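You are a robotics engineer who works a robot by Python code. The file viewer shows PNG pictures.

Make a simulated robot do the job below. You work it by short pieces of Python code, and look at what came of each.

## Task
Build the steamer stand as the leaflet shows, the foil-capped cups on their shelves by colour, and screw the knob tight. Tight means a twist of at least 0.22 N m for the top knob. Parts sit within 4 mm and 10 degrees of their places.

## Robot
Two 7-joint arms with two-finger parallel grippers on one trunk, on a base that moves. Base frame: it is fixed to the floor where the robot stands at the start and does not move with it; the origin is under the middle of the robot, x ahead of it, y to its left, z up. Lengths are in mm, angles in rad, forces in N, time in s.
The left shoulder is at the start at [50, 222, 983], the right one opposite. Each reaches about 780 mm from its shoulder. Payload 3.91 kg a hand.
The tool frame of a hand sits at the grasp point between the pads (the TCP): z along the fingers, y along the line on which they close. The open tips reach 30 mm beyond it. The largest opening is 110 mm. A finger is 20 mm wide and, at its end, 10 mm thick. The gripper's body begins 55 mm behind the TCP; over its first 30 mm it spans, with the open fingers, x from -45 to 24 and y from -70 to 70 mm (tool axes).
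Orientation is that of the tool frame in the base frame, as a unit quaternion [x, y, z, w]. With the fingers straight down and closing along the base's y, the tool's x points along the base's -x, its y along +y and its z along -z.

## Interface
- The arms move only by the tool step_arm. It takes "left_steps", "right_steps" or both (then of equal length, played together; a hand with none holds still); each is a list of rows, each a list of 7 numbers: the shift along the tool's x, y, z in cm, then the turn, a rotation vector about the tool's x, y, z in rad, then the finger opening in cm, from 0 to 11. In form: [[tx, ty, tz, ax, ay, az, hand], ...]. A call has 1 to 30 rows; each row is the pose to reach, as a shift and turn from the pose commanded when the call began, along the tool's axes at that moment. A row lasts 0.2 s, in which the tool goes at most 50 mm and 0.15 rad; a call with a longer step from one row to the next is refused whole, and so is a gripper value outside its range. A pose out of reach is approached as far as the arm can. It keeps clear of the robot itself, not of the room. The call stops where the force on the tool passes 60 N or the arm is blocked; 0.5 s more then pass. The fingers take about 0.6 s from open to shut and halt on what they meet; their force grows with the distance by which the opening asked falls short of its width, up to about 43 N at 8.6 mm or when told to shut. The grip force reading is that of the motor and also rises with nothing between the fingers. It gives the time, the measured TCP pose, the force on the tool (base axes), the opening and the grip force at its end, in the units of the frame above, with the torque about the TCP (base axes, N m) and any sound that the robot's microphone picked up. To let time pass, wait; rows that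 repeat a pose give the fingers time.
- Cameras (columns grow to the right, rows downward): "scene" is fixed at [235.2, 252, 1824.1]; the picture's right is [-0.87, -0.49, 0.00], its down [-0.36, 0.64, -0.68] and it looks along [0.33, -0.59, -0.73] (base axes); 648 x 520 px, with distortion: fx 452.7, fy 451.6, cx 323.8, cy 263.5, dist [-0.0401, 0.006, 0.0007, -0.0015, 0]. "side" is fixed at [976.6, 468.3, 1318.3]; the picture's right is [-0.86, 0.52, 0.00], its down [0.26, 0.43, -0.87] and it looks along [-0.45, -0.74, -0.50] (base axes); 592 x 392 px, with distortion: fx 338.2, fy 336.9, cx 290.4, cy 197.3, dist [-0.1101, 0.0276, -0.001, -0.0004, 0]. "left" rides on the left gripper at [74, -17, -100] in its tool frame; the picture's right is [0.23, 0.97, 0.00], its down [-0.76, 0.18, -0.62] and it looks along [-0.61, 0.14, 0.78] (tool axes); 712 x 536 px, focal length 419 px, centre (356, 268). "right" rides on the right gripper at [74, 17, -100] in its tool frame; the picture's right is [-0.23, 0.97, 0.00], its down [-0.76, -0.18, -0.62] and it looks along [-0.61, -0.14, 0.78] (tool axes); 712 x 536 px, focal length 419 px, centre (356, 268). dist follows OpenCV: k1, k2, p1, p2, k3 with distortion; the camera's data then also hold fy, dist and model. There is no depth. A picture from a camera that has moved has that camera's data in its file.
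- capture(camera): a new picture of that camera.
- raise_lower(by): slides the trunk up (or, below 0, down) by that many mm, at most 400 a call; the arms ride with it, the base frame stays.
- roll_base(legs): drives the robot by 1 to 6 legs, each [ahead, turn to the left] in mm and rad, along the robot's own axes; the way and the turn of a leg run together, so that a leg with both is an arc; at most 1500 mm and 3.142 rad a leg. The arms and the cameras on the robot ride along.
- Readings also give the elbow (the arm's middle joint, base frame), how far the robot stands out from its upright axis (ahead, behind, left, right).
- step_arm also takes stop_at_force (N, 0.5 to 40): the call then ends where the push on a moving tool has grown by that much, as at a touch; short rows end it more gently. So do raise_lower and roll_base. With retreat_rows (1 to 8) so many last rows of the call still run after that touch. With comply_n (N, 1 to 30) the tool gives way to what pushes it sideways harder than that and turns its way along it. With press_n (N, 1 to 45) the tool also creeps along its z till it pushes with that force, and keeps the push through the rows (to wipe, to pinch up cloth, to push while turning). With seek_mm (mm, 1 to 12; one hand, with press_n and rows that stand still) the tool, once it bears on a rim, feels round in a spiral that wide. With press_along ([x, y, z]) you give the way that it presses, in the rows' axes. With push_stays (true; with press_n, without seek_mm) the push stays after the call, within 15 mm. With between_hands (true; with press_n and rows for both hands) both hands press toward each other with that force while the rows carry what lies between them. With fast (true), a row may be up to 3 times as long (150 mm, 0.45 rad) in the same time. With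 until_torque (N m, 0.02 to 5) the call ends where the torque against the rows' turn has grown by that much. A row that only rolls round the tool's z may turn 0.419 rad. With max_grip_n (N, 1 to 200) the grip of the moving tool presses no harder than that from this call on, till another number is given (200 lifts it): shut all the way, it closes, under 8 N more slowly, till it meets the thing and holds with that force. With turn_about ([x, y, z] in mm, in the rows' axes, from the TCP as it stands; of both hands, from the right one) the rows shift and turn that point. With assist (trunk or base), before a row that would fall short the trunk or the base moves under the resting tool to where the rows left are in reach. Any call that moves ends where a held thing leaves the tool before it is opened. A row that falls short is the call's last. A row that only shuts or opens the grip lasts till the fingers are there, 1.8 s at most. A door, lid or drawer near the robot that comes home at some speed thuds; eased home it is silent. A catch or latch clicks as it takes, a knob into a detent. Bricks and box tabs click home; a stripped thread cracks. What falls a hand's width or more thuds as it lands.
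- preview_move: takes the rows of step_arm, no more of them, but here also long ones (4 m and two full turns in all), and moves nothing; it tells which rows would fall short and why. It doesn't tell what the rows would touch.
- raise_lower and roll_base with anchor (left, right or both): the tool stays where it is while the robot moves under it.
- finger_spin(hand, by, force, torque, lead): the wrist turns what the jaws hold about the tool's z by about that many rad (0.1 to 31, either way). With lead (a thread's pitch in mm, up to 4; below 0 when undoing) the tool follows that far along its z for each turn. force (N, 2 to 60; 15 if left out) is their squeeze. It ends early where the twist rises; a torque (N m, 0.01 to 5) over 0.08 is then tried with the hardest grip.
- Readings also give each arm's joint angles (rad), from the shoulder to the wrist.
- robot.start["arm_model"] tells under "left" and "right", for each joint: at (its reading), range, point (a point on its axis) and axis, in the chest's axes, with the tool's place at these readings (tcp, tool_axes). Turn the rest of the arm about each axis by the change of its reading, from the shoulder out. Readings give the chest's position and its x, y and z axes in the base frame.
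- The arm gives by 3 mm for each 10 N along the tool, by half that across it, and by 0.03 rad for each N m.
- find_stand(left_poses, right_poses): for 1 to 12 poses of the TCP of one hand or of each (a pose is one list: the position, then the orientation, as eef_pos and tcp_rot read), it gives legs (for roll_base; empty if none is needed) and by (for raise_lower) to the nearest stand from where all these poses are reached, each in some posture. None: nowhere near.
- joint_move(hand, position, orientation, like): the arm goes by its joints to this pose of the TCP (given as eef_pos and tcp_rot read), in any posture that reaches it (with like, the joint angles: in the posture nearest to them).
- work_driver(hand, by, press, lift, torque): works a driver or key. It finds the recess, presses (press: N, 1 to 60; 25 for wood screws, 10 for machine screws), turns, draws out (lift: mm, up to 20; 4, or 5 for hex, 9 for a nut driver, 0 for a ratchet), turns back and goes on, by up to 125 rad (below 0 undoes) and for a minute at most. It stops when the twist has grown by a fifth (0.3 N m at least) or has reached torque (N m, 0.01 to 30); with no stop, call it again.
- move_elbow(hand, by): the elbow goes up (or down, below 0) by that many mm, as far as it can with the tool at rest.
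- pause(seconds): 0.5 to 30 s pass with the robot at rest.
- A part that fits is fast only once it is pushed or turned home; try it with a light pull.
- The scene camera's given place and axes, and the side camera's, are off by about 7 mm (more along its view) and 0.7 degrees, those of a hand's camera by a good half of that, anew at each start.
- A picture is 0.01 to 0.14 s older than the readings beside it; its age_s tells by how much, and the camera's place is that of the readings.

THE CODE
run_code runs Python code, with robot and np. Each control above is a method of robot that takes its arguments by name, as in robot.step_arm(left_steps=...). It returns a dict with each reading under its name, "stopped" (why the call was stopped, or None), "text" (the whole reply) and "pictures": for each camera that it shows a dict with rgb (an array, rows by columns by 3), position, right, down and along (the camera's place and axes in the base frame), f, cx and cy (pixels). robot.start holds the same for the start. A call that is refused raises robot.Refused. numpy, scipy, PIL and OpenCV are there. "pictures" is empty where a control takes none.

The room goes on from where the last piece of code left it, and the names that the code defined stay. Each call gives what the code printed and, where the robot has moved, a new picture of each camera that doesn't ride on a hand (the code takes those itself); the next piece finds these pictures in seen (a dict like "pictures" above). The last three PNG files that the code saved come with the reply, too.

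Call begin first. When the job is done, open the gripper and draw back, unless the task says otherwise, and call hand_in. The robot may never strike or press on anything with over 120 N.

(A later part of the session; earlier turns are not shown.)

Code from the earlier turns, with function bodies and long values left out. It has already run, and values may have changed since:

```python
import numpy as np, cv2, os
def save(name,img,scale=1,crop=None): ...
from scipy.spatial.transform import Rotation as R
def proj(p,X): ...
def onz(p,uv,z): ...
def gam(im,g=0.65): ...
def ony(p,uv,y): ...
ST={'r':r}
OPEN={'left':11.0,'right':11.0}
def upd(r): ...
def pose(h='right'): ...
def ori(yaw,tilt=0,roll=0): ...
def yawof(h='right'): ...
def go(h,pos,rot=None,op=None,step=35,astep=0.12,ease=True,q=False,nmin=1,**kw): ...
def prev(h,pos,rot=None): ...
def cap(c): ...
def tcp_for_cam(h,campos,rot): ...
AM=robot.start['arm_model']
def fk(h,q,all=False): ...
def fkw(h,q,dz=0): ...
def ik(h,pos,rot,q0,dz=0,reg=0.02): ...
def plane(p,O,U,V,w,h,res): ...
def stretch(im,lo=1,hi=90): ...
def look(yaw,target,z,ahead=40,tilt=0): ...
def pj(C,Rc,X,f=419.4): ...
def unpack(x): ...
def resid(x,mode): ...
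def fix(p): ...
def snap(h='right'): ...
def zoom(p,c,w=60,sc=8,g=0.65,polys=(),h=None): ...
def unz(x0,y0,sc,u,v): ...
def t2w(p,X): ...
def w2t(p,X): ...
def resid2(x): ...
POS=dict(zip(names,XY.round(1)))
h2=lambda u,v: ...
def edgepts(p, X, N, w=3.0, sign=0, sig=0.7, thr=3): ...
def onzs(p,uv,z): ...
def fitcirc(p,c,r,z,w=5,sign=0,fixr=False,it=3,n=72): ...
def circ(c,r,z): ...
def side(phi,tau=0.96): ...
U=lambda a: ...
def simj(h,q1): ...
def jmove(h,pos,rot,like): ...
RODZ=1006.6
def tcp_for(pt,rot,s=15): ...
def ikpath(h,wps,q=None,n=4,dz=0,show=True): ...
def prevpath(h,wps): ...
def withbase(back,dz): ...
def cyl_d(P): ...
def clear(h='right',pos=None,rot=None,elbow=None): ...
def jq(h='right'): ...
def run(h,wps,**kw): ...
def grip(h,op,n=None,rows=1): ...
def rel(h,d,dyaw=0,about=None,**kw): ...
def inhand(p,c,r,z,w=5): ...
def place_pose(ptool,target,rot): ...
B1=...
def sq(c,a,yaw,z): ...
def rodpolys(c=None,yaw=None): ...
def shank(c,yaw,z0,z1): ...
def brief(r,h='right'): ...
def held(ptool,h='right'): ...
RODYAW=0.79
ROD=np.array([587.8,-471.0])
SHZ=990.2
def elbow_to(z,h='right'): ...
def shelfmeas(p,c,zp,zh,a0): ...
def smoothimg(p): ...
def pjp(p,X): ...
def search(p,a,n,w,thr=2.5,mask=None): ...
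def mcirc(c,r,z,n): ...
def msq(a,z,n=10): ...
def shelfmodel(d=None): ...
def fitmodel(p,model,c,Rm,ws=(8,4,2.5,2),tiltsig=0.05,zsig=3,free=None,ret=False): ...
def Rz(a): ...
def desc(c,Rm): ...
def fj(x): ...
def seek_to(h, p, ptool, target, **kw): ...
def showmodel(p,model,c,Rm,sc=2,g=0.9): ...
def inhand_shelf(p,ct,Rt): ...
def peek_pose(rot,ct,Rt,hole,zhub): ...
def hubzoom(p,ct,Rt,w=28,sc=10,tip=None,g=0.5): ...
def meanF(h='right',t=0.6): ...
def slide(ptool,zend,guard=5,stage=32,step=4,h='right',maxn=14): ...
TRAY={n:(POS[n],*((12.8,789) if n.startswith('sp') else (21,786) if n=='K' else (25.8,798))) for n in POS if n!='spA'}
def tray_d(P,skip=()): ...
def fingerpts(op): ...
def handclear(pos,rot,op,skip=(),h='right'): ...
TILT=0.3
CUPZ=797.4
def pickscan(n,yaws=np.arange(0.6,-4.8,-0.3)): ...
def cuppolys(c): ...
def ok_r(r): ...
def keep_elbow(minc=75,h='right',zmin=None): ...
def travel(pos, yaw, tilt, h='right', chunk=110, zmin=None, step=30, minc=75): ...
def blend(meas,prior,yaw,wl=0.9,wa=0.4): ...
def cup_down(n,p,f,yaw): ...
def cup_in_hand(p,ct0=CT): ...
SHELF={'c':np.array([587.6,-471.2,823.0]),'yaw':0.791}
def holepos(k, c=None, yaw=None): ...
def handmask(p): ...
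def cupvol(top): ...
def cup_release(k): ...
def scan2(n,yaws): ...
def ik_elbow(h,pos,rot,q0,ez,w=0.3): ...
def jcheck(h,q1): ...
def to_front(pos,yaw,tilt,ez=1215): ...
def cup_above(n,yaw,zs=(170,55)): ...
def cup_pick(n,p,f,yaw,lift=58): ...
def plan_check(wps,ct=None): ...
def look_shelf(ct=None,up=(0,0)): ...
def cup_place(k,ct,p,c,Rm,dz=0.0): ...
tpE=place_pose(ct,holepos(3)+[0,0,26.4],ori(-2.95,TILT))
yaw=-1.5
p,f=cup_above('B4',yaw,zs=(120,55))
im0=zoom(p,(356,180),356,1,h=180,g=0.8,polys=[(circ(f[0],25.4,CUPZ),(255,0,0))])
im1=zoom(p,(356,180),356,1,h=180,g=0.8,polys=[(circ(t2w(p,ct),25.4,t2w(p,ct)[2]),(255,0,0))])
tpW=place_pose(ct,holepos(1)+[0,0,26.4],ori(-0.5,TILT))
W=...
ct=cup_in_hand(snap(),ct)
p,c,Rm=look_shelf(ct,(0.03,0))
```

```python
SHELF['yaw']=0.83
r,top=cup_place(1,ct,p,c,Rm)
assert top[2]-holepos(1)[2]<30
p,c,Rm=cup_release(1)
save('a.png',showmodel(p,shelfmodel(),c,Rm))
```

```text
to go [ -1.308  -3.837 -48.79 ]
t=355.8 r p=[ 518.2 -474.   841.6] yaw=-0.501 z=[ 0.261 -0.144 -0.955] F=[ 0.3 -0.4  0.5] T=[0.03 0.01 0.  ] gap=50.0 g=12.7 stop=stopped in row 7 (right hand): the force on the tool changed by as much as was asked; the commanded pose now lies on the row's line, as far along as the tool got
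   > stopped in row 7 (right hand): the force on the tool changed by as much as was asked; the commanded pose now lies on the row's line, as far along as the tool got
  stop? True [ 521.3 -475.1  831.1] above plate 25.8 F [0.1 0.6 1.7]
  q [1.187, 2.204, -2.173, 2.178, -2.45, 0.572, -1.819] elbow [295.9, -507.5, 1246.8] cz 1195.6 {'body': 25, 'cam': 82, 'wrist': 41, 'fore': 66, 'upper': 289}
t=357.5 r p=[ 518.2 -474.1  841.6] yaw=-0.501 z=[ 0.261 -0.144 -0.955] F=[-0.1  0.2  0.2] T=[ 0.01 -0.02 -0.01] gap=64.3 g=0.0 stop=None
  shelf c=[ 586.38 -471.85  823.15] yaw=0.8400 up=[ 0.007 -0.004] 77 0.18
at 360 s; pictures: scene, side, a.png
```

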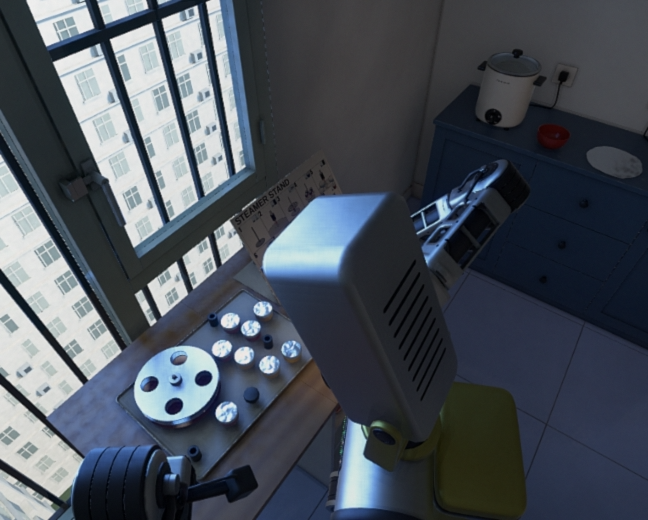

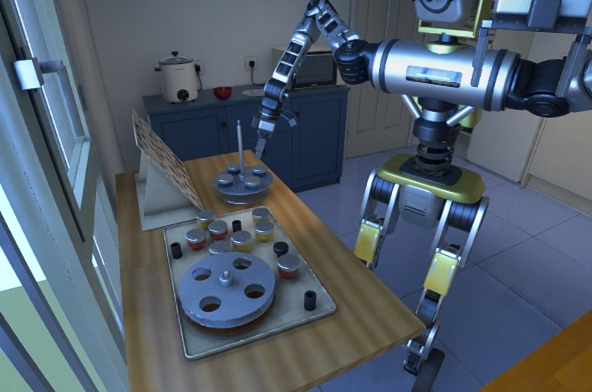

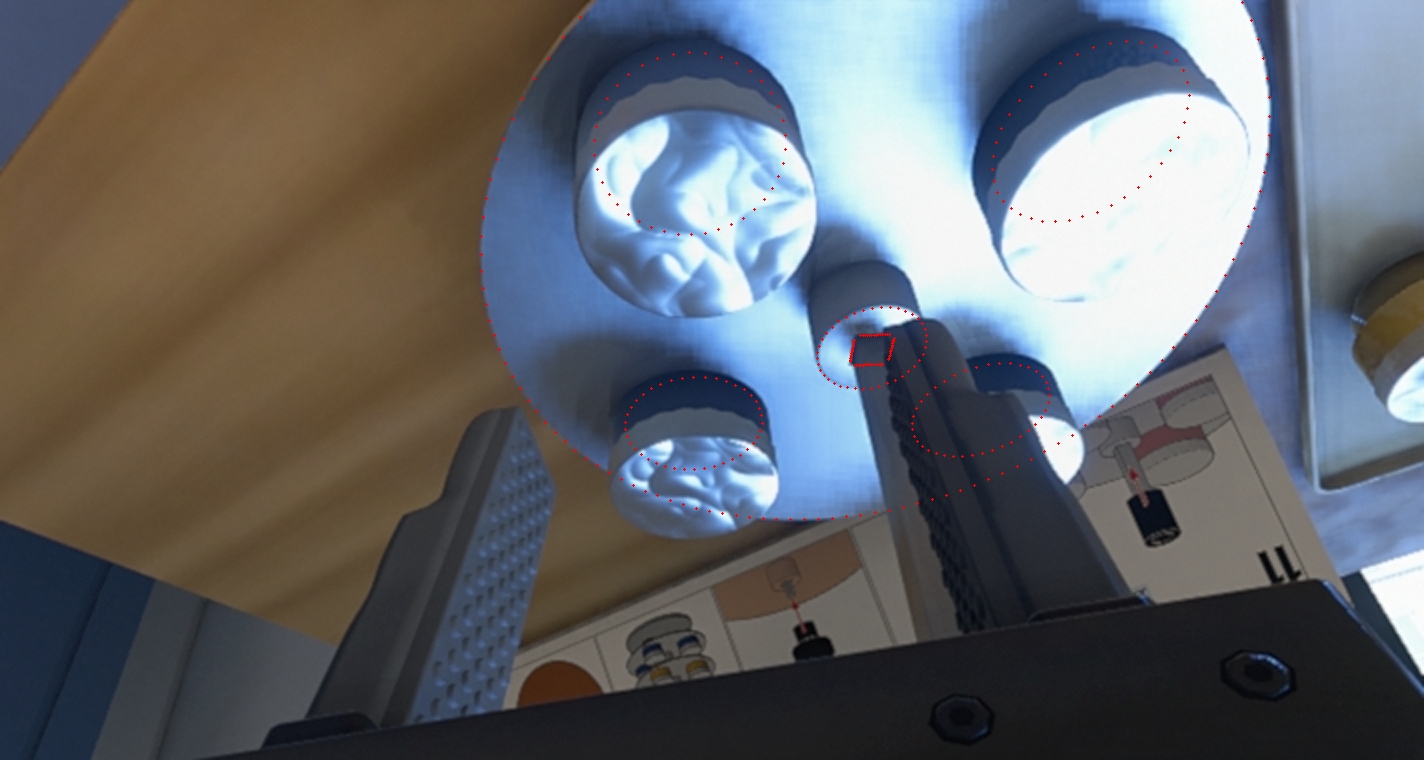

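```python
rng=np.random.default_rng(0)
def ik_all(pos,rot,n=25,h='right',dz=0):
    rg=np.array(AM[h]['range']); sols=[]
    for i in range(n):
        q,e,m=ik(h,pos,rot,rg[:,0]+(rg[:,1]-rg[:,0])*rng.random(7),dz)
        if e<1 and not any(np.abs(q-s[0]).max()<0.3 for s in sols): sols.append((q,m))
    for q,m in sorted(sols,key=lambda s:-s[1]): print('    ',q.round(2),round(m,2),fkw(h,q,dz)[2][3].round())
    return sols
for phi in (0.1,0.3,0.45,2.6,3.0):
    g=tcp_for(np.r_[POS['spD'],779],side(phi)); print(phi,handclear(g,side(phi),40,('spD',)))
    if phi in(0.3,0.45): ik_all(g,side(phi),14)
```

```text
0.1 ((45.7, 'stack'), 35.2, 412, 357)
0.3 ((40.8, 'R4'), 18.1, 395, 332)
     [ 0.33  0.35 -1.16  1.71 -0.49 -1.22 -1.77] 0.75 [ 482. -265.  928.]
     [ 0.73  0.42 -1.65  1.71 -0.26 -1.36 -1.4 ] 0.65 [ 567. -251.  985.]
     [-0.    0.11 -0.71  1.71  2.48  0.99  0.98] 0.39 [ 378. -233.  898.]
     [ 1.41  0.01 -2.55  1.71 -2.86  1.36  2.56] 0.0 [ 628. -111. 1130.]
0.45 ((33.9, 'R4'), 4.6, 383, 317)
     [ 0.36  0.44 -1.19  1.75 -0.42 -1.08 -1.83] 0.76 [ 493. -288.  938.]
     [ 0.03  0.23 -0.75  1.75  2.63  0.91  0.9 ] 0.23 [ 399. -262.  903.]
2.6 ((15.2, 'stack'), -14.1, 336, 344)
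3.0 ((6.8, 'stack'), -24.7, 381, 381)
at 360 s; pictures: none, as the robot has not moved
```

```python
travel([525,-480,1000],-0.7,0.2); travel([560,-480,1095],-1.3,0.0)
OPEN['right']=4.2
phi=0.28
g=tcp_for(np.r_[POS['spD'],778],side(phi))
tg=np.array([720,-20,1040.]); rot=side(0.5)
q1,e,m=ik_elbow('right',tg,rot,[1.3,0.6,-1.8,1.9,-0.3,-0.7,-1.3],1150); print(q1,e,m,jcheck('right',q1)); simj('right',q1)
print(ST['r']['left_eef_pos'],ST['r']['left_elbow'])
```

```text
t=362.1 r p=[ 528.  -480.8  999.3] yaw=-0.702 z=[ 0.154 -0.129 -0.98 ] F=[-0.6  0.5 -0.5] T=[0.   0.01 0.02] gap=64.3 g=0.0 stop=None
  q [0.784, 2.524, -1.463, 2.302, -1.504, 0.75, -2.231] elbow [272.0, -450.8, 1364.3] cz 1198.3 {'body': 53, 'cam': 123, 'wrist': 78, 'fore': 148, 'upper': 326}
t=364.1 r p=[ 560.6 -478.  1095.3] yaw=-1.299 z=[-0.004  0.005 -1.   ] F=[ 0.2  0.4 -0.4] T=[ 0.   -0.02  0.  ] gap=64.3 g=0.0 stop=None
  q [0.941, 2.416, -1.091, 2.04, -1.143, 1.396, -1.794] elbow [274.8, -474.6, 1328.6] cz 1197.4 {'body': 143, 'cam': 176, 'wrist': 157, 'fore': 230, 'upper': 319}
[ 1.296  0.985 -1.476  2.351  0.443 -1.283 -1.793] 0.004328764323965916 0.1622946807214527 (43, np.float64(1039.9651621811774))
    [ 561. -478. 1096.] elbow [ 275. -475. 1329.] wrist [ 561. -479. 1286.]
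    [ 658. -348. 1072.] elbow [ 327. -503. 1288.] wrist [ 603. -436. 1232.]
    [ 721. -233. 1099.] elbow [ 385. -513. 1247.] wrist [ 633. -375. 1190.]
    [ 761. -155. 1129.] elbow [ 446. -505. 1211.] wrist [ 647. -303. 1163.]
    [ 782.  -99. 1127.] elbow [ 505. -479. 1182.] wrist [ 643. -227. 1149.]
    [ 770.  -52. 1090.] elbow [ 559. -437. 1161.] wrist [ 621. -156. 1145.]
    [ 720.  -20. 1040.] elbow [ 604. -383. 1150.] wrist [ 583.  -95. 1149.]
[430.4, 230.5, 1249.7] [274.2, 447.9, 1337.6]
at 364 s; pictures: scene, side
```

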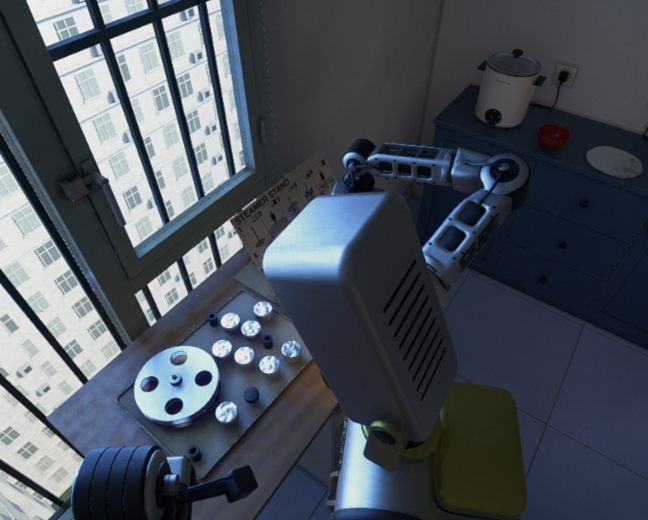

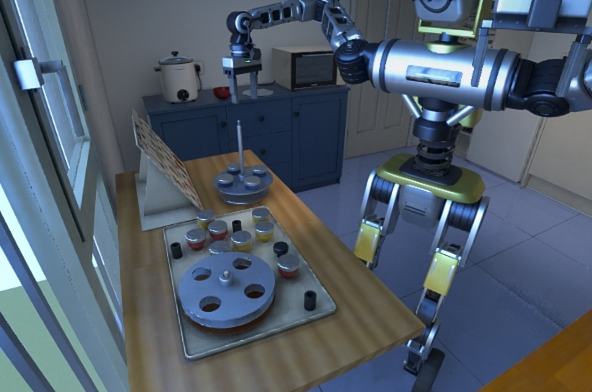

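```python
rel('right',[15,30,40],q=True); print(jcheck('right',q1))
r=jmove('right',tg,rot,q1); assert ok_r(r)
wps=[(g+[15,-15,150],side(0.35)),(g+[0,0,70],side(phi)),(g,side(phi))]
prevpath('right',wps)
assert run('right',wps[:2])
A1=snap()
f=fitcirc(A1,POS['spD'],12.8,788.8,w=6);f2=fitcirc(A1,POS['spD'],7.5,788.8,w=4);print(f,f2)
save('a.png',zoom(A1,(356,180),356,2,h=180,polys=[(circ(f[0],12.8,788.8),(255,0,0))]))
```

```text
(90, np.float64(1039.711050322897))
t=369.9 r p=[ 719.8  -19.8 1040.2] yaw=-2.646 z=[ 0.721  0.388 -0.574] F=[ 0.3  0.1 -1. ] T=[-0.02  0.   -0.02] gap=43.3 g=0.1 stop=None
  q [1.286, 0.983, -1.457, 2.353, 0.447, -1.295, -1.803] elbow [601.7, -382.2, 1147.6] cz 1195.4 {'body': 333, 'cam': 381, 'wrist': 343, 'fore': 114, 'upper': 104}
4 every row is in reach
t=371.6 r p=[680.9  50.7 936.8] yaw=-2.790 z=[ 0.769  0.285 -0.572] F=[-0.5 -0.3  0.1] T=[-0.01  0.02  0.  ] gap=43.8 g=0.1 stop=None
  q [1.052, 0.581, -1.609, 2.136, 0.07, -1.546, -1.538] elbow [619.0, -278.5, 1065.2] cz 1195.4 {'body': 347, 'cam': 405, 'wrist': 378, 'fore': 147, 'upper': 137}
t=373.2 r p=[668.3  66.  855.3] yaw=-2.857 z=[ 0.784  0.226 -0.578] F=[-0.5 -0.1 -0.7] T=[ 0.01 -0.03  0.  ] gap=43.8 g=0.2 stop=None
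  q [0.908, 0.449, -1.693, 1.915, -0.093, -1.532, -1.417] elbow [598.1, -249.3, 1022.4] cz 1195.4 {'body': 344, 'cam': 395, 'wrist': 373, 'fore': 166, 'upper': 156}
(array([679.697,  68.246]), np.float64(10.572801045927573), 25) (array([678.577,  69.915]), np.float64(8.177734549272383), 26)
at 373 s; pictures: scene, side, a.png
```

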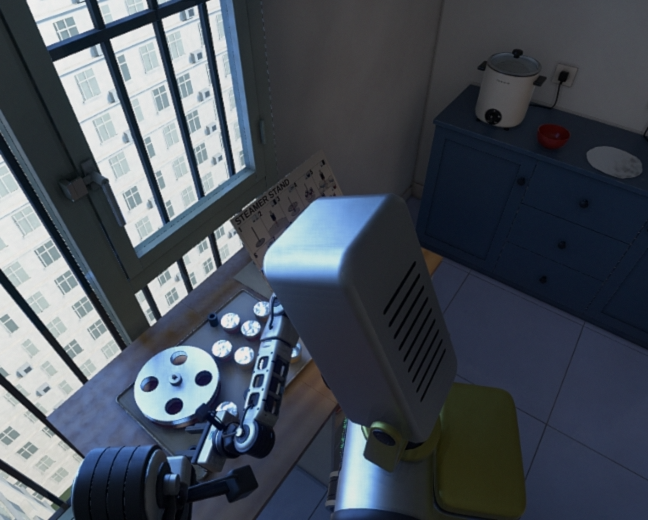

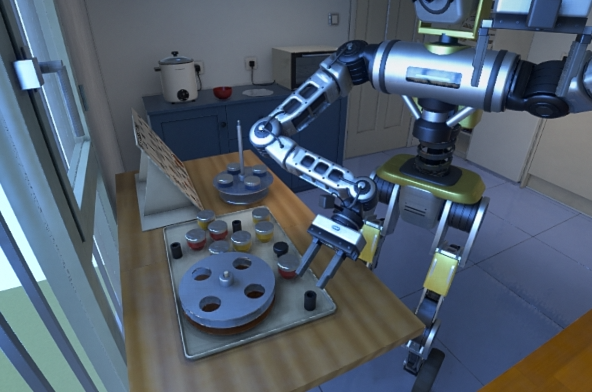

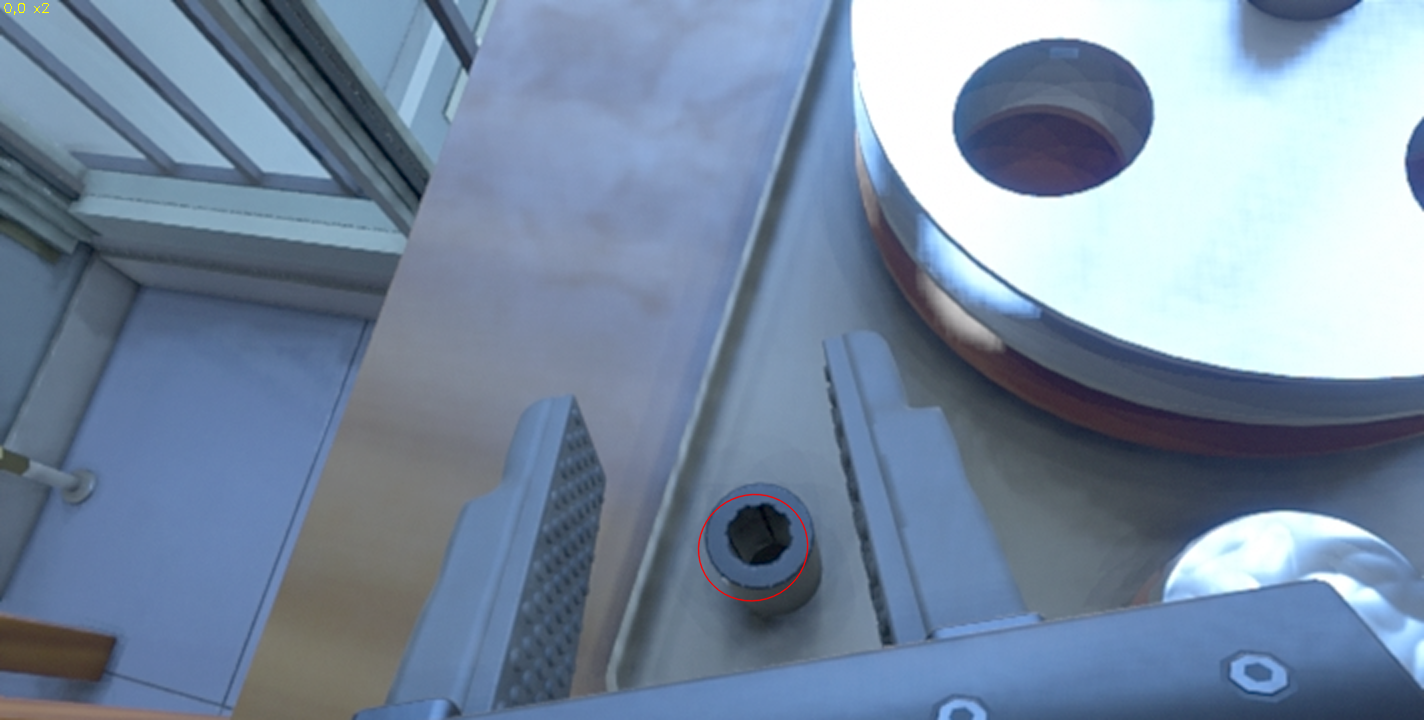

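```python
def spfit(p,c,z=788.8):
    P1,T1=mcirc((0,0),12.6,0,48);P2,T2=mcirc((0,0),7.6,0,48)
    c,Rm,n,m=fitmodel(p,(np.vstack([P1,P2]),np.vstack([T1,T2])),np.r_[c[:2],z],R.identity(),ws=(6,4,2.5),tiltsig=0.001,zsig=0.01)
    print('  spacer',c.round(2),n,round(m,2)); return c
def sp_pick(n,p,c,zc=779):
    r=seek_to('right',p,[0,0,15],np.r_[c[:2],zc+30],op=3.8,step=15,q=True); assert ok_r(r),r['text']
    p=snap(); c=spfit(p,c)
    r=seek_to('right',p,[0,0,15],np.r_[c[:2],zc],step=4,ease=False,stop_at_force=4); jq(); assert ok_r(r)
    p=snap(); c=spfit(p,c); ct=w2t(p,c); print('  in tool',ct)
    if abs(ct[1])>0.6: rel('right',pose()[1].apply([0,ct[1],0]),q=True)
    r=grip('right',0,n=25,rows=2); assert 23<r['right_finger_gap']<27
    p=snap(); c=spfit(p,c); ct=w2t(p,c); print('  in tool',ct)
    r=rel('right',[0,0,15],step=4,ease=False,stop_at_force=5,q=True); assert ok_r(r)
    r=rel('right',[0,0,60],step=20,q=True); assert ok_r(r)
    p=snap(); c=t2w(p,ct); c2=spfit(p,c,c[2]); ct2=w2t(p,c2); print('  in tool',ct2); TRAY.pop(n)
    return p,(ct+ct2)/2
c=spfit(A1,onz(A1,h2(759,534),788.8))
p,TOPt=sp_pick('spD',A1,c)
c=t2w(p,TOPt)
save('a.png',zoom(p,(356,230),70,5,polys=[(circ(c,12.6,c[2]),(255,0,0)),(circ(c,12.6,c[2]-35.3),(0,255,0))]))
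back=[([700,30,960],side(0.4)),([760,-120,1060],side(0.9)),([690,-320,1100],side(1.1)),([575,-510,1100],side(1.1))]
prevpath('right',back)
```

```text
spacer [682.93  67.3  788.8 ] 69 0.33
  spacer [683.7   67.55 788.8 ] 62 0.44
t=376.6 r p=[671.6  65.7 788.2] yaw=-2.857 z=[ 0.784  0.226 -0.578] F=[ 0.8 -1.3 -0.4] T=[-0.02  0.    0.02] gap=37.6 g=0.1 stop=None
  q [0.824, 0.396, -1.763, 1.688, -0.195, -1.382, -1.309] elbow [584.8, -240.2, 1002.2] cz 1196.6 {'body': 334, 'cam': 375, 'wrist': 355, 'fore': 170, 'upper': 160}
  spacer [682.73  67.59 788.8 ] 57 0.46
  in tool [7.102 0.358 8.939]
t=377.8 r p=[671.4  65.8 788.2] yaw=-2.857 z=[ 0.784  0.226 -0.578] F=[0.1 0.3 0.1] T=[0.04 0.01 0.  ] gap=24.4 g=21.7 stop=None
  spacer [682.77  68.4  788.8 ] 37 0.51
  in tool [ 7.325 -0.261  9.248]
  spacer [682.76  67.12 865.65] 35 0.53
  in tool [ 7.311 -0.394  9.226]
7 right hand would fall short: row 4 (row 4: joint 7 at its end (1 is at the shoulder); short by 85.0 mm and 0.087 rad; another posture of the arm reaches the last pose; with assist the robot looks for a place from which the rows are in reach)
at 380 s; pictures: scene, side, a.png
```

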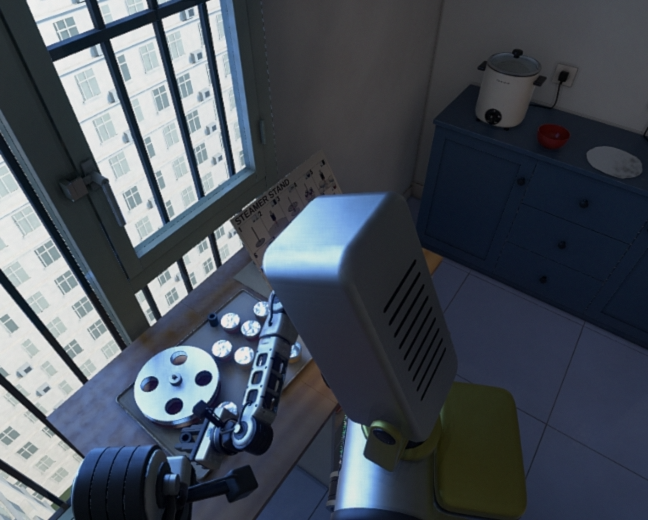

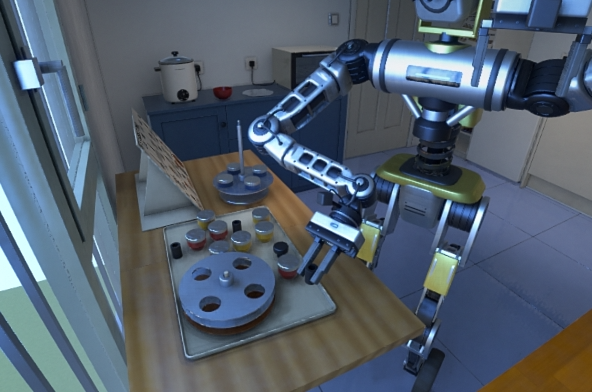

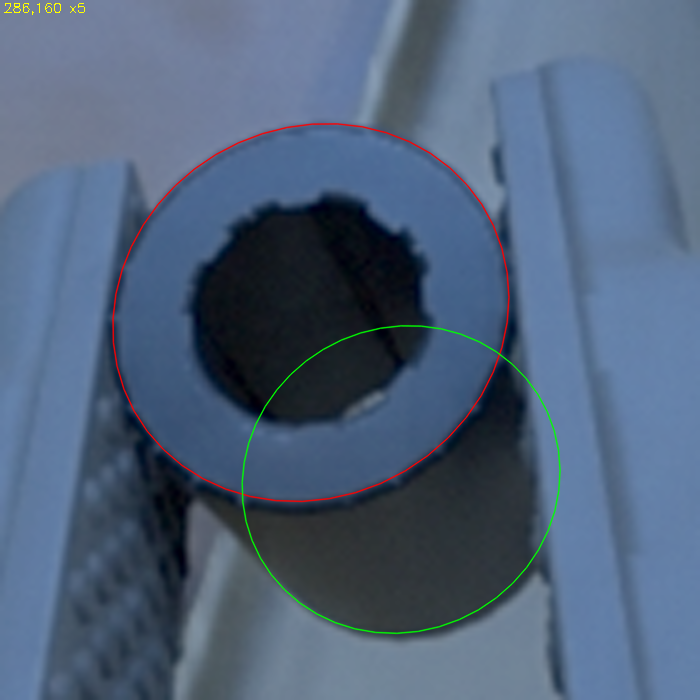

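```python
TOPt=np.array([7.15,-0.15,9.1])
assert run('right',[([690,40,950],side(0.35)),([720,-20,1060],side(0.5))])
def jgo(pos,rot,seed,ez,minw=55):
    q1,e,m=ik_elbow('right',pos,rot,seed,ez); w,zm=jcheck('right',q1)
    print('jgo',q1,round(e,1),round(m,2),'worst',w,'zmin',round(zm)); assert e<2 and w>minw
    r=jmove('right',pos,rot,q1); assert ok_r(r)
jgo([740,-230,1110],side(1.3),[1.5,1.4,-1.5,1.9,-0.4,0.9,-1.3],1205)
jgo([575,-510,1110],side(1.2),[1.25,2.29,-1.5,1.5,-0.4,1.55,-1.75],1245)
STAND=[(8,755,1007),(101,750,806),(92,760,834)]
go('right',place_pose(TOPt,np.r_[ROD,RODZ+35.3+6]-58*U(1.2),side(1.2)),side(1.2)); jq()
B1=snap()
f=fitcirc(B1,ROD,3.05,RODZ,w=6);print(f)
def rodpolys(c=None,yaw=None):
    c=ROD if c is None else c; yaw=RODYAW if yaw is None else yaw
    return [(circ(c,3.05,RODZ),(255,0,0)),(sq(c,9.7,yaw,SHZ),(0,255,0))]
c=t2w(B1,TOPt)
save('a.png',zoom(B1,proj(B1,np.r_[ROD,RODZ])[0]+[10,50],90,6,polys=rodpolys(f[0])+[(circ(c,12.6,c[2]),(255,0,0))]))
```

```text
t=381.7 r p=[686.9  38.8 947.5] yaw=-2.793 z=[ 0.771  0.283 -0.571] F=[ 1.4 -1.1  0.8] T=[ 0.05  0.   -0.03] gap=24.4 g=21.6 stop=None
  q [1.058, 0.625, -1.581, 2.169, 0.089, -1.545, -1.56] elbow [619.2, -291.6, 1072.0] cz 1196.6 {'body': 341, 'cam': 400, 'wrist': 372, 'fore': 137, 'upper': 127}
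t=383.3 r p=[ 722.6  -17.9 1060.4] yaw=-2.638 z=[ 0.717  0.398 -0.573] F=[ 1.  -0.6 -0.2] T=[0.02 0.02 0.03] gap=24.4 g=21.9 stop=None
  q [1.293, 0.977, -1.384, 2.349, 0.518, -1.314, -1.847] elbow [602.8, -381.2, 1151.1] cz 1196.6 {'body': 339, 'cam': 389, 'wrist': 351, 'fore': 118, 'upper': 108}
jgo [ 1.525  1.711 -1.455  1.883 -0.789  0.992 -0.987] 0.0 0.63 worst 106 zmin 1060
Traceback (most recent call last):
  File "code74", line 8, in <module>
    jgo([740,-230,1110],side(1.3),[1.5,1.4,-1.5,1.9,-0.4,0.9,-1.3],1205)
    ~~~^^^^^^^^^^^^^^^^^^^^^^^^^^^^^^^^^^^^^^^^^^^^^^^^^^^^^^^^^^^^^^^^^
  File "code74", line 7, in jgo
    r=jmove('right',pos,rot,q1); assert ok_r(r)
  File "code24", line 3, in jmove
    r=upd(robot.joint_move(hand=h,position=list(map(float,pos)),orientation=list(map(float,rot.as_quat())),like=list(map(float,like)))); brief(r,h); jq(h); return r
          ~~~~~~~~~~~~~~~~^^^^^^^^^^^^^^^^^^^^^^^^^^^^^^^^^^^^^^^^^^^^^^^^^^^^^^^^^^^^^^^^^^^^^^^^^^^^^^^^^^^^^^^^^^^^^^^^^^^^^^^^^^^^
Refused: it found no way there; nothing moved
at 383 s; pictures: scene, side
```

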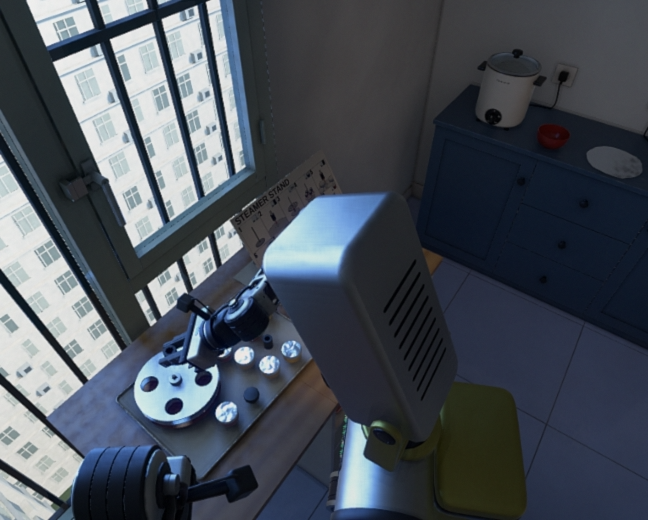

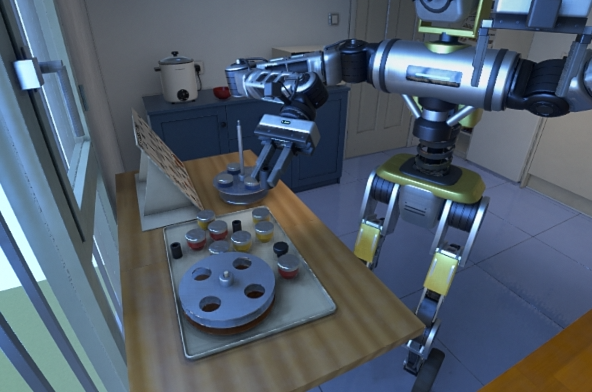

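```python
def jrows(h,q1,n=24):
    q0=np.array(ST['r'][h+'_joint angles']); P0,T0,_=fkw(h,q0); rows=[]
    for t in np.linspace(0,1,n+1)[1:]:
        P,T,_=fkw(h,q0+(np.array(q1)-q0)*t)
        rows.append([*map(float,T0.T@(P-P0)/10),*map(float,R.from_matrix(T0.T@T).as_rotvec()),float(OPEN[h])])
    return rows
q1,e,m=ik_elbow('right',[760,-170,1100],side(1.4),[1.5,1.4,-1.5,1.9,-0.4,0.9,-1.3],1200); print(q1,jcheck('right',q1)); simj('right',q1)
rows=jrows('right',q1,26); a=np.diff(np.array([[0]*7]+rows),axis=0); print(np.linalg.norm(a[:,:3],axis=1).max(),np.linalg.norm(a[:,3:6],axis=1).max())
print(robot.preview_move(right_steps=rows)['text'])
```

```text
[ 1.639  1.512 -1.601  1.824 -0.811  0.945 -0.976] (107, np.float64(1060.4379323449423))
    [ 723.  -18. 1060.] elbow [ 605. -380. 1150.] wrist [ 586.  -93. 1169.]
    [ 767.   -5. 1116.] elbow [ 592. -401. 1164.] wrist [ 622. -114. 1172.]
    [ 786.   -6. 1164.] elbow [ 577. -421. 1176.] wrist [ 655. -143. 1178.]
    [ 786.  -19. 1188.] elbow [ 559. -439. 1186.] wrist [ 684. -179. 1185.]
    [ 777.  -46. 1181.] elbow [ 539. -456. 1193.] wrist [ 708. -222. 1193.]
    [ 769.  -94. 1147.] elbow [ 517. -472. 1197.] wrist [ 725. -271. 1202.]
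    [ 760. -170. 1100.] elbow [ 494. -485. 1198.] wrist [ 733. -323. 1209.]
2.292258870618535 0.08468331943896959
every row is in reach
at 383 s; pictures: scene, side
```

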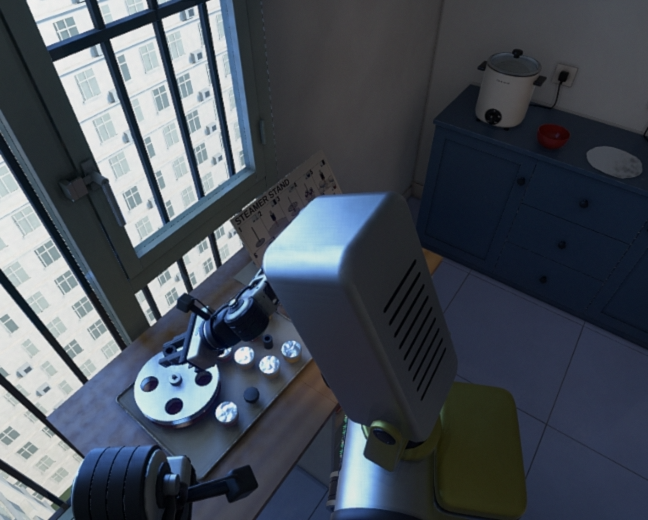

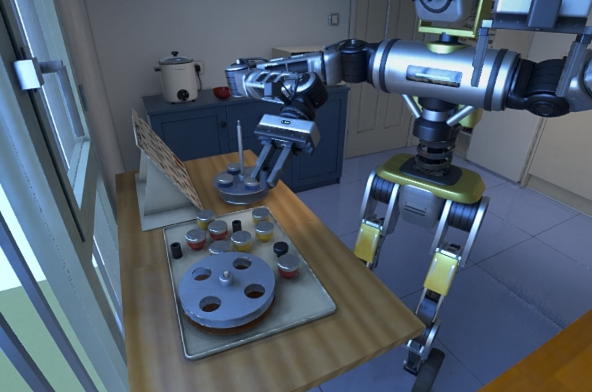

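```python
def jfollow(q1,parts=3,n=9,h='right'):
    for i in range(parts):
        q0=np.array(ST['r'][h+'_joint angles']); qq=q0+(np.array(q1)-q0)/(parts-i)
        r=upd(robot.step_arm(**{h+'_steps':jrows(h,qq,n)})); brief(r,h); jq(h); assert ok_r(r)
        assert min(clear(h).values())>50
jfollow(q1)
```

```text
t=385.5 r p=[ 783.4   -6.5 1163.5] yaw=-2.349 z=[ 0.692  0.718 -0.077] F=[ 0.4 -0.5 -1. ] T=[-0.02  0.   -0.02] gap=24.4 g=21.9 stop=None
  q [1.239, 1.14, -1.251, 2.185, 0.176, -0.588, -1.714] elbow [573.8, -419.8, 1150.4] cz 1195.9 {'body': 375, 'cam': 379, 'wrist': 316, 'fore': 102, 'upper': 92}
t=387.8 r p=[ 776.1  -43.7 1190.1] yaw=-1.935 z=[ 0.358  0.933 -0.025] F=[0.1 0.3 0. ] T=[-0.04  0.03  0.01] gap=24.4 g=21.4 stop=None
  q [1.679, 1.33, -1.695, 2.002, 0.03, 0.183, -1.667] elbow [540.1, -454.5, 1200.8] cz 1196.0 {'body': 364, 'cam': 356, 'wrist': 276, 'fore': 149, 'upper': 140}
t=390.0 r p=[ 760.8 -169.7 1093.2] yaw=-1.749 z=[ 0.14   0.805 -0.576] F=[-0.4 -0.7 -0.4] T=[ 0.    0.   -0.04] gap=24.6 g=25.9 stop=None
  q [1.93, 1.508, -1.922, 1.822, -0.785, 0.92, -0.993] elbow [495.2, -482.3, 1198.7] cz 1196.0 {'body': 233, 'cam': 291, 'wrist': 227, 'fore': 147, 'upper': 151}
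at 390 s; pictures: scene, side
```

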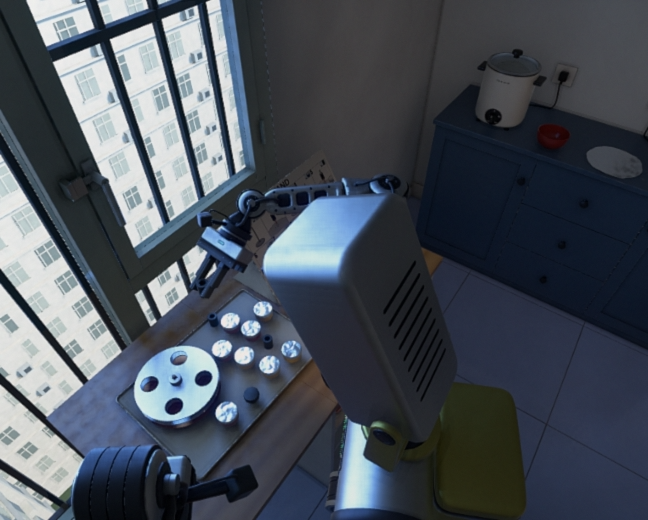

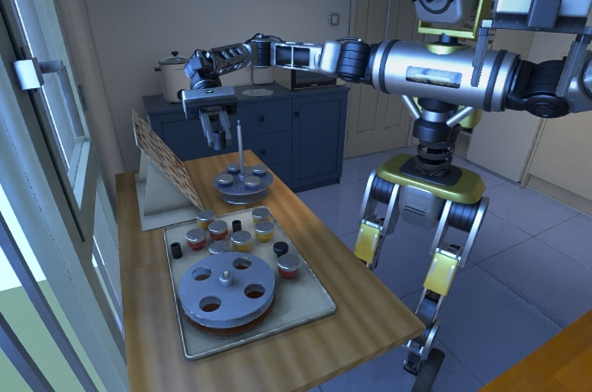

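```python
assert run('right',[([680,-340,1100],side(1.3)),([575,-510,1100],side(1.2))])
if ST['r']['right_elbow'][2]<1200: elbow_to(1240)
def rodpolys(c=None,yaw=None):
    c=ROD if c is None else c; yaw=RODYAW if yaw is None else yaw
    return [(circ(c,3.05,RODZ),(255,0,0)),(sq(c,9.7,yaw,SHZ),(0,255,0))]
def sp_view():
    go('right',place_pose(TOPt,np.r_[ROD,RODZ+35.3+6]-58*U(1.2),side(1.2)),side(1.2)); jq()
    p=snap(); f=fitcirc(p,ROD,3.05,RODZ,w=6);print('rod',f)
    c=t2w(p,TOPt); a=fitcirc(p,c,12.6,c[2],w=4); b=fitcirc(p,c,7.6,c[2],w=3); print('held',c,a,b)
    save('a.png',zoom(p,proj(p,np.r_[ROD,RODZ])[0]+[10,50],90,6,polys=rodpolys(f[0])+[(circ(c,12.6,c[2]),(255,0,0))]))
    return p,f[0],(a[0]+b[0])/2
B1,rod,sp=sp_view()
```

```text
t=391.9 r p=[ 679.9 -339.6 1099. ] yaw=-1.833 z=[ 0.216  0.794 -0.568] F=[ 0.2 -0.1  0.2] T=[ 0.01 -0.02 -0.01] gap=24.6 g=25.5 stop=None
  q [2.016, 2.021, -1.78, 1.819, -0.834, 1.377, -1.14] elbow [357.4, -510.1, 1141.9] cz 1196.0 {'body': 111, 'cam': 184, 'wrist': 121, 'fore': 135, 'upper': 204}
t=393.9 r p=[ 572.7 -509.  1105.3] yaw=-1.942 z=[ 0.294  0.763 -0.575] F=[ 0.   0.  -0.1] T=[ 0.01 -0.02 -0.03] gap=24.6 g=25.1 stop=None
  q [1.82, 2.272, -1.51, 1.457, -0.778, 1.803, -1.442] elbow [278.2, -505.8, 1151.9] cz 1192.5 {'body': 139, 'cam': 204, 'wrist': 160, 'fore': 220, 'upper': 265}
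  q [1.314, 2.292, -1.513, 1.459, -0.44, 1.6, -1.728] elbow [273.6, -501.1, 1242.2] cz 1195.1 {'body': 138, 'cam': 203, 'wrist': 159, 'fore': 231, 'upper': 297}
t=396.4 r p=[ 564.1 -534.6 1047.3] yaw=-1.943 z=[ 0.299  0.765 -0.57 ] F=[-0.1 -0.6  0. ] T=[0.03 0.01 0.02] gap=24.6 g=25.2 stop=None
  q [1.4, 2.243, -1.717, 1.33, -0.466, 1.606, -1.897] elbow [284.0, -509.4, 1221.5] cz 1195.3 {'body': 127, 'cam': 163, 'wrist': 140, 'fore': 212, 'upper': 286}
rod (array([ 588.374, -470.577]), np.float64(3.104503858970826), 55)
held [ 567.025 -524.399 1048.874] (array([ 566.931, -523.999]), np.float64(12.678879354730421), 60) (array([ 566.974, -524.184]), np.float64(7.569169950505981), 63)
at 396 s; pictures: scene, side, a.png
```

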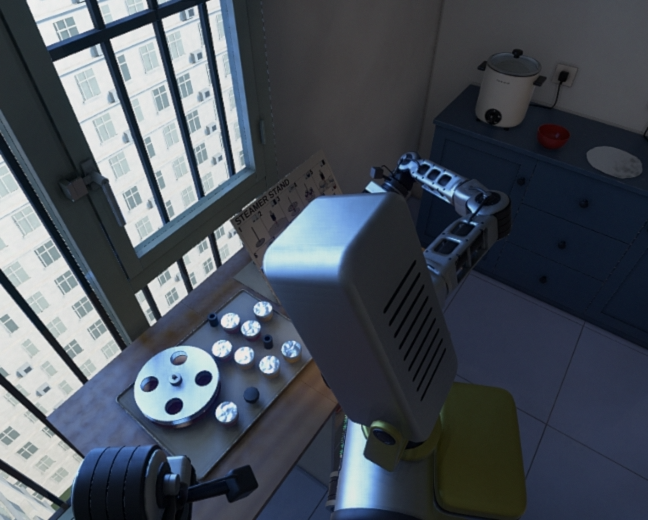

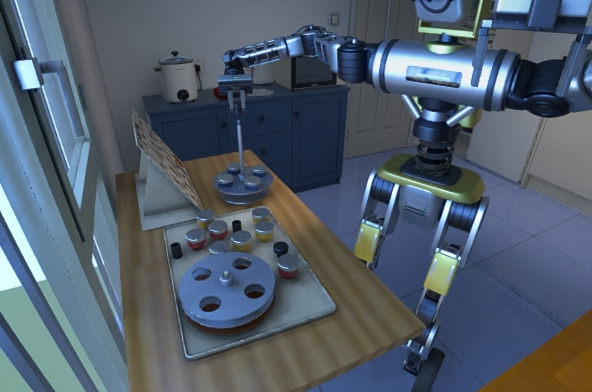

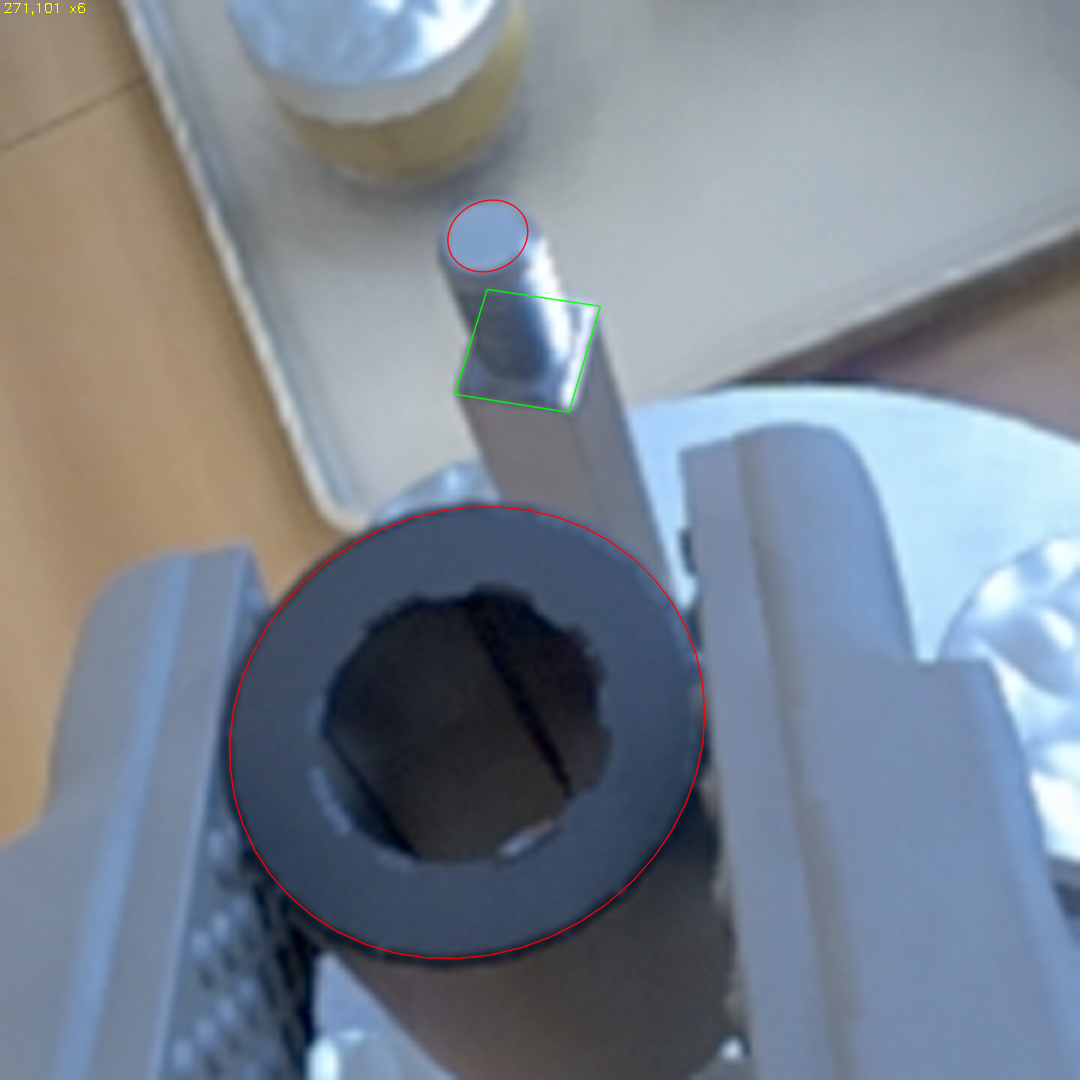

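```python
def sp_insert(p,rod,sp,zend):
    tgt=blend(rod,ROD,1.2,0.9,0.5); c=t2w(p,TOPt)
    rel('right',np.r_[tgt-sp,0],step=20,q=True)
    r=rel('right',[0,0,1014-c[2]],step=2,ease=False,stop_at_force=3)
    if not ok_r(r): print('top at',held(TOPt)); return False
    if not slide(TOPt,zend,stage=40,step=5): return False
    r=rel('right',[0,0,-20],step=1.5,ease=False,stop_at_force=4,q=True); print('top at',held(TOPt)); jq()
    return bool(r['stopped'])
ok=sp_insert(B1,rod,sp,858.5)
p=snap(); print(ok,t2w(p,TOPt)); save('a.png',gam(p['rgb'][:360],0.8),2)
```

```text
t=401.7 r p=[ 583.3 -482.4 1012.3] yaw=-1.943 z=[ 0.299  0.765 -0.57 ] F=[-0.4 -0.5  0.3] T=[-0.03  0.01  0.02] gap=24.6 g=25.6 stop=None
  at [ 587.8 -470.3  972.2] F [ 0.3 -0.4  0.4] T [ 0.   -0.01  0.  ] elb [294.2, -509.9, 1204.3] 
  at [ 589.1 -471.9  933.2] F [ 0.2 -0.5 -0.7] T [-0.02 -0.01 -0.01] elb [308.8, -512.3, 1189.1] 
  at [ 588.3 -471.1  892.1] F [-0.2 -0.3 -0.2] T [0. 0. 0.] elb [326.0, -513.6, 1170.8] 
  at [ 589.4 -471.2  869.8] F [-0.6  0.1 -0.7] T [-0.01 -0.02  0.  ] elb [334.2, -515.7, 1157.3] 
t=415.1 r p=[ 582.6 -481.8  855.6] yaw=-1.946 z=[ 0.302  0.765 -0.569] F=[-0.1 -0.8  0.6] T=[-0.01  0.03  0.  ] gap=24.6 g=25.6 stop=stopped in row 11 (right hand): the force on the tool changed by as much as was asked; the commanded pose now lies on the row's line, as far along as the tool got
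   > stopped in row 11 (right hand): the force on the tool changed by as much as was asked; the commanded pose now lies on the row's line, as far along as the tool got
top at [ 586.688 -470.995  856.301]
  q [1.796, 2.046, -2.501, 1.251, -0.372, 1.234, -2.227] elbow [341.5, -512.3, 1153.4] cz 1195.2 {'body': 15, 'cam': 22, 'wrist': 39, 'fore': 102, 'upper': 222}
True [ 587.232 -470.688  857.515]
at 415 s; pictures: scene, side, a.png
```

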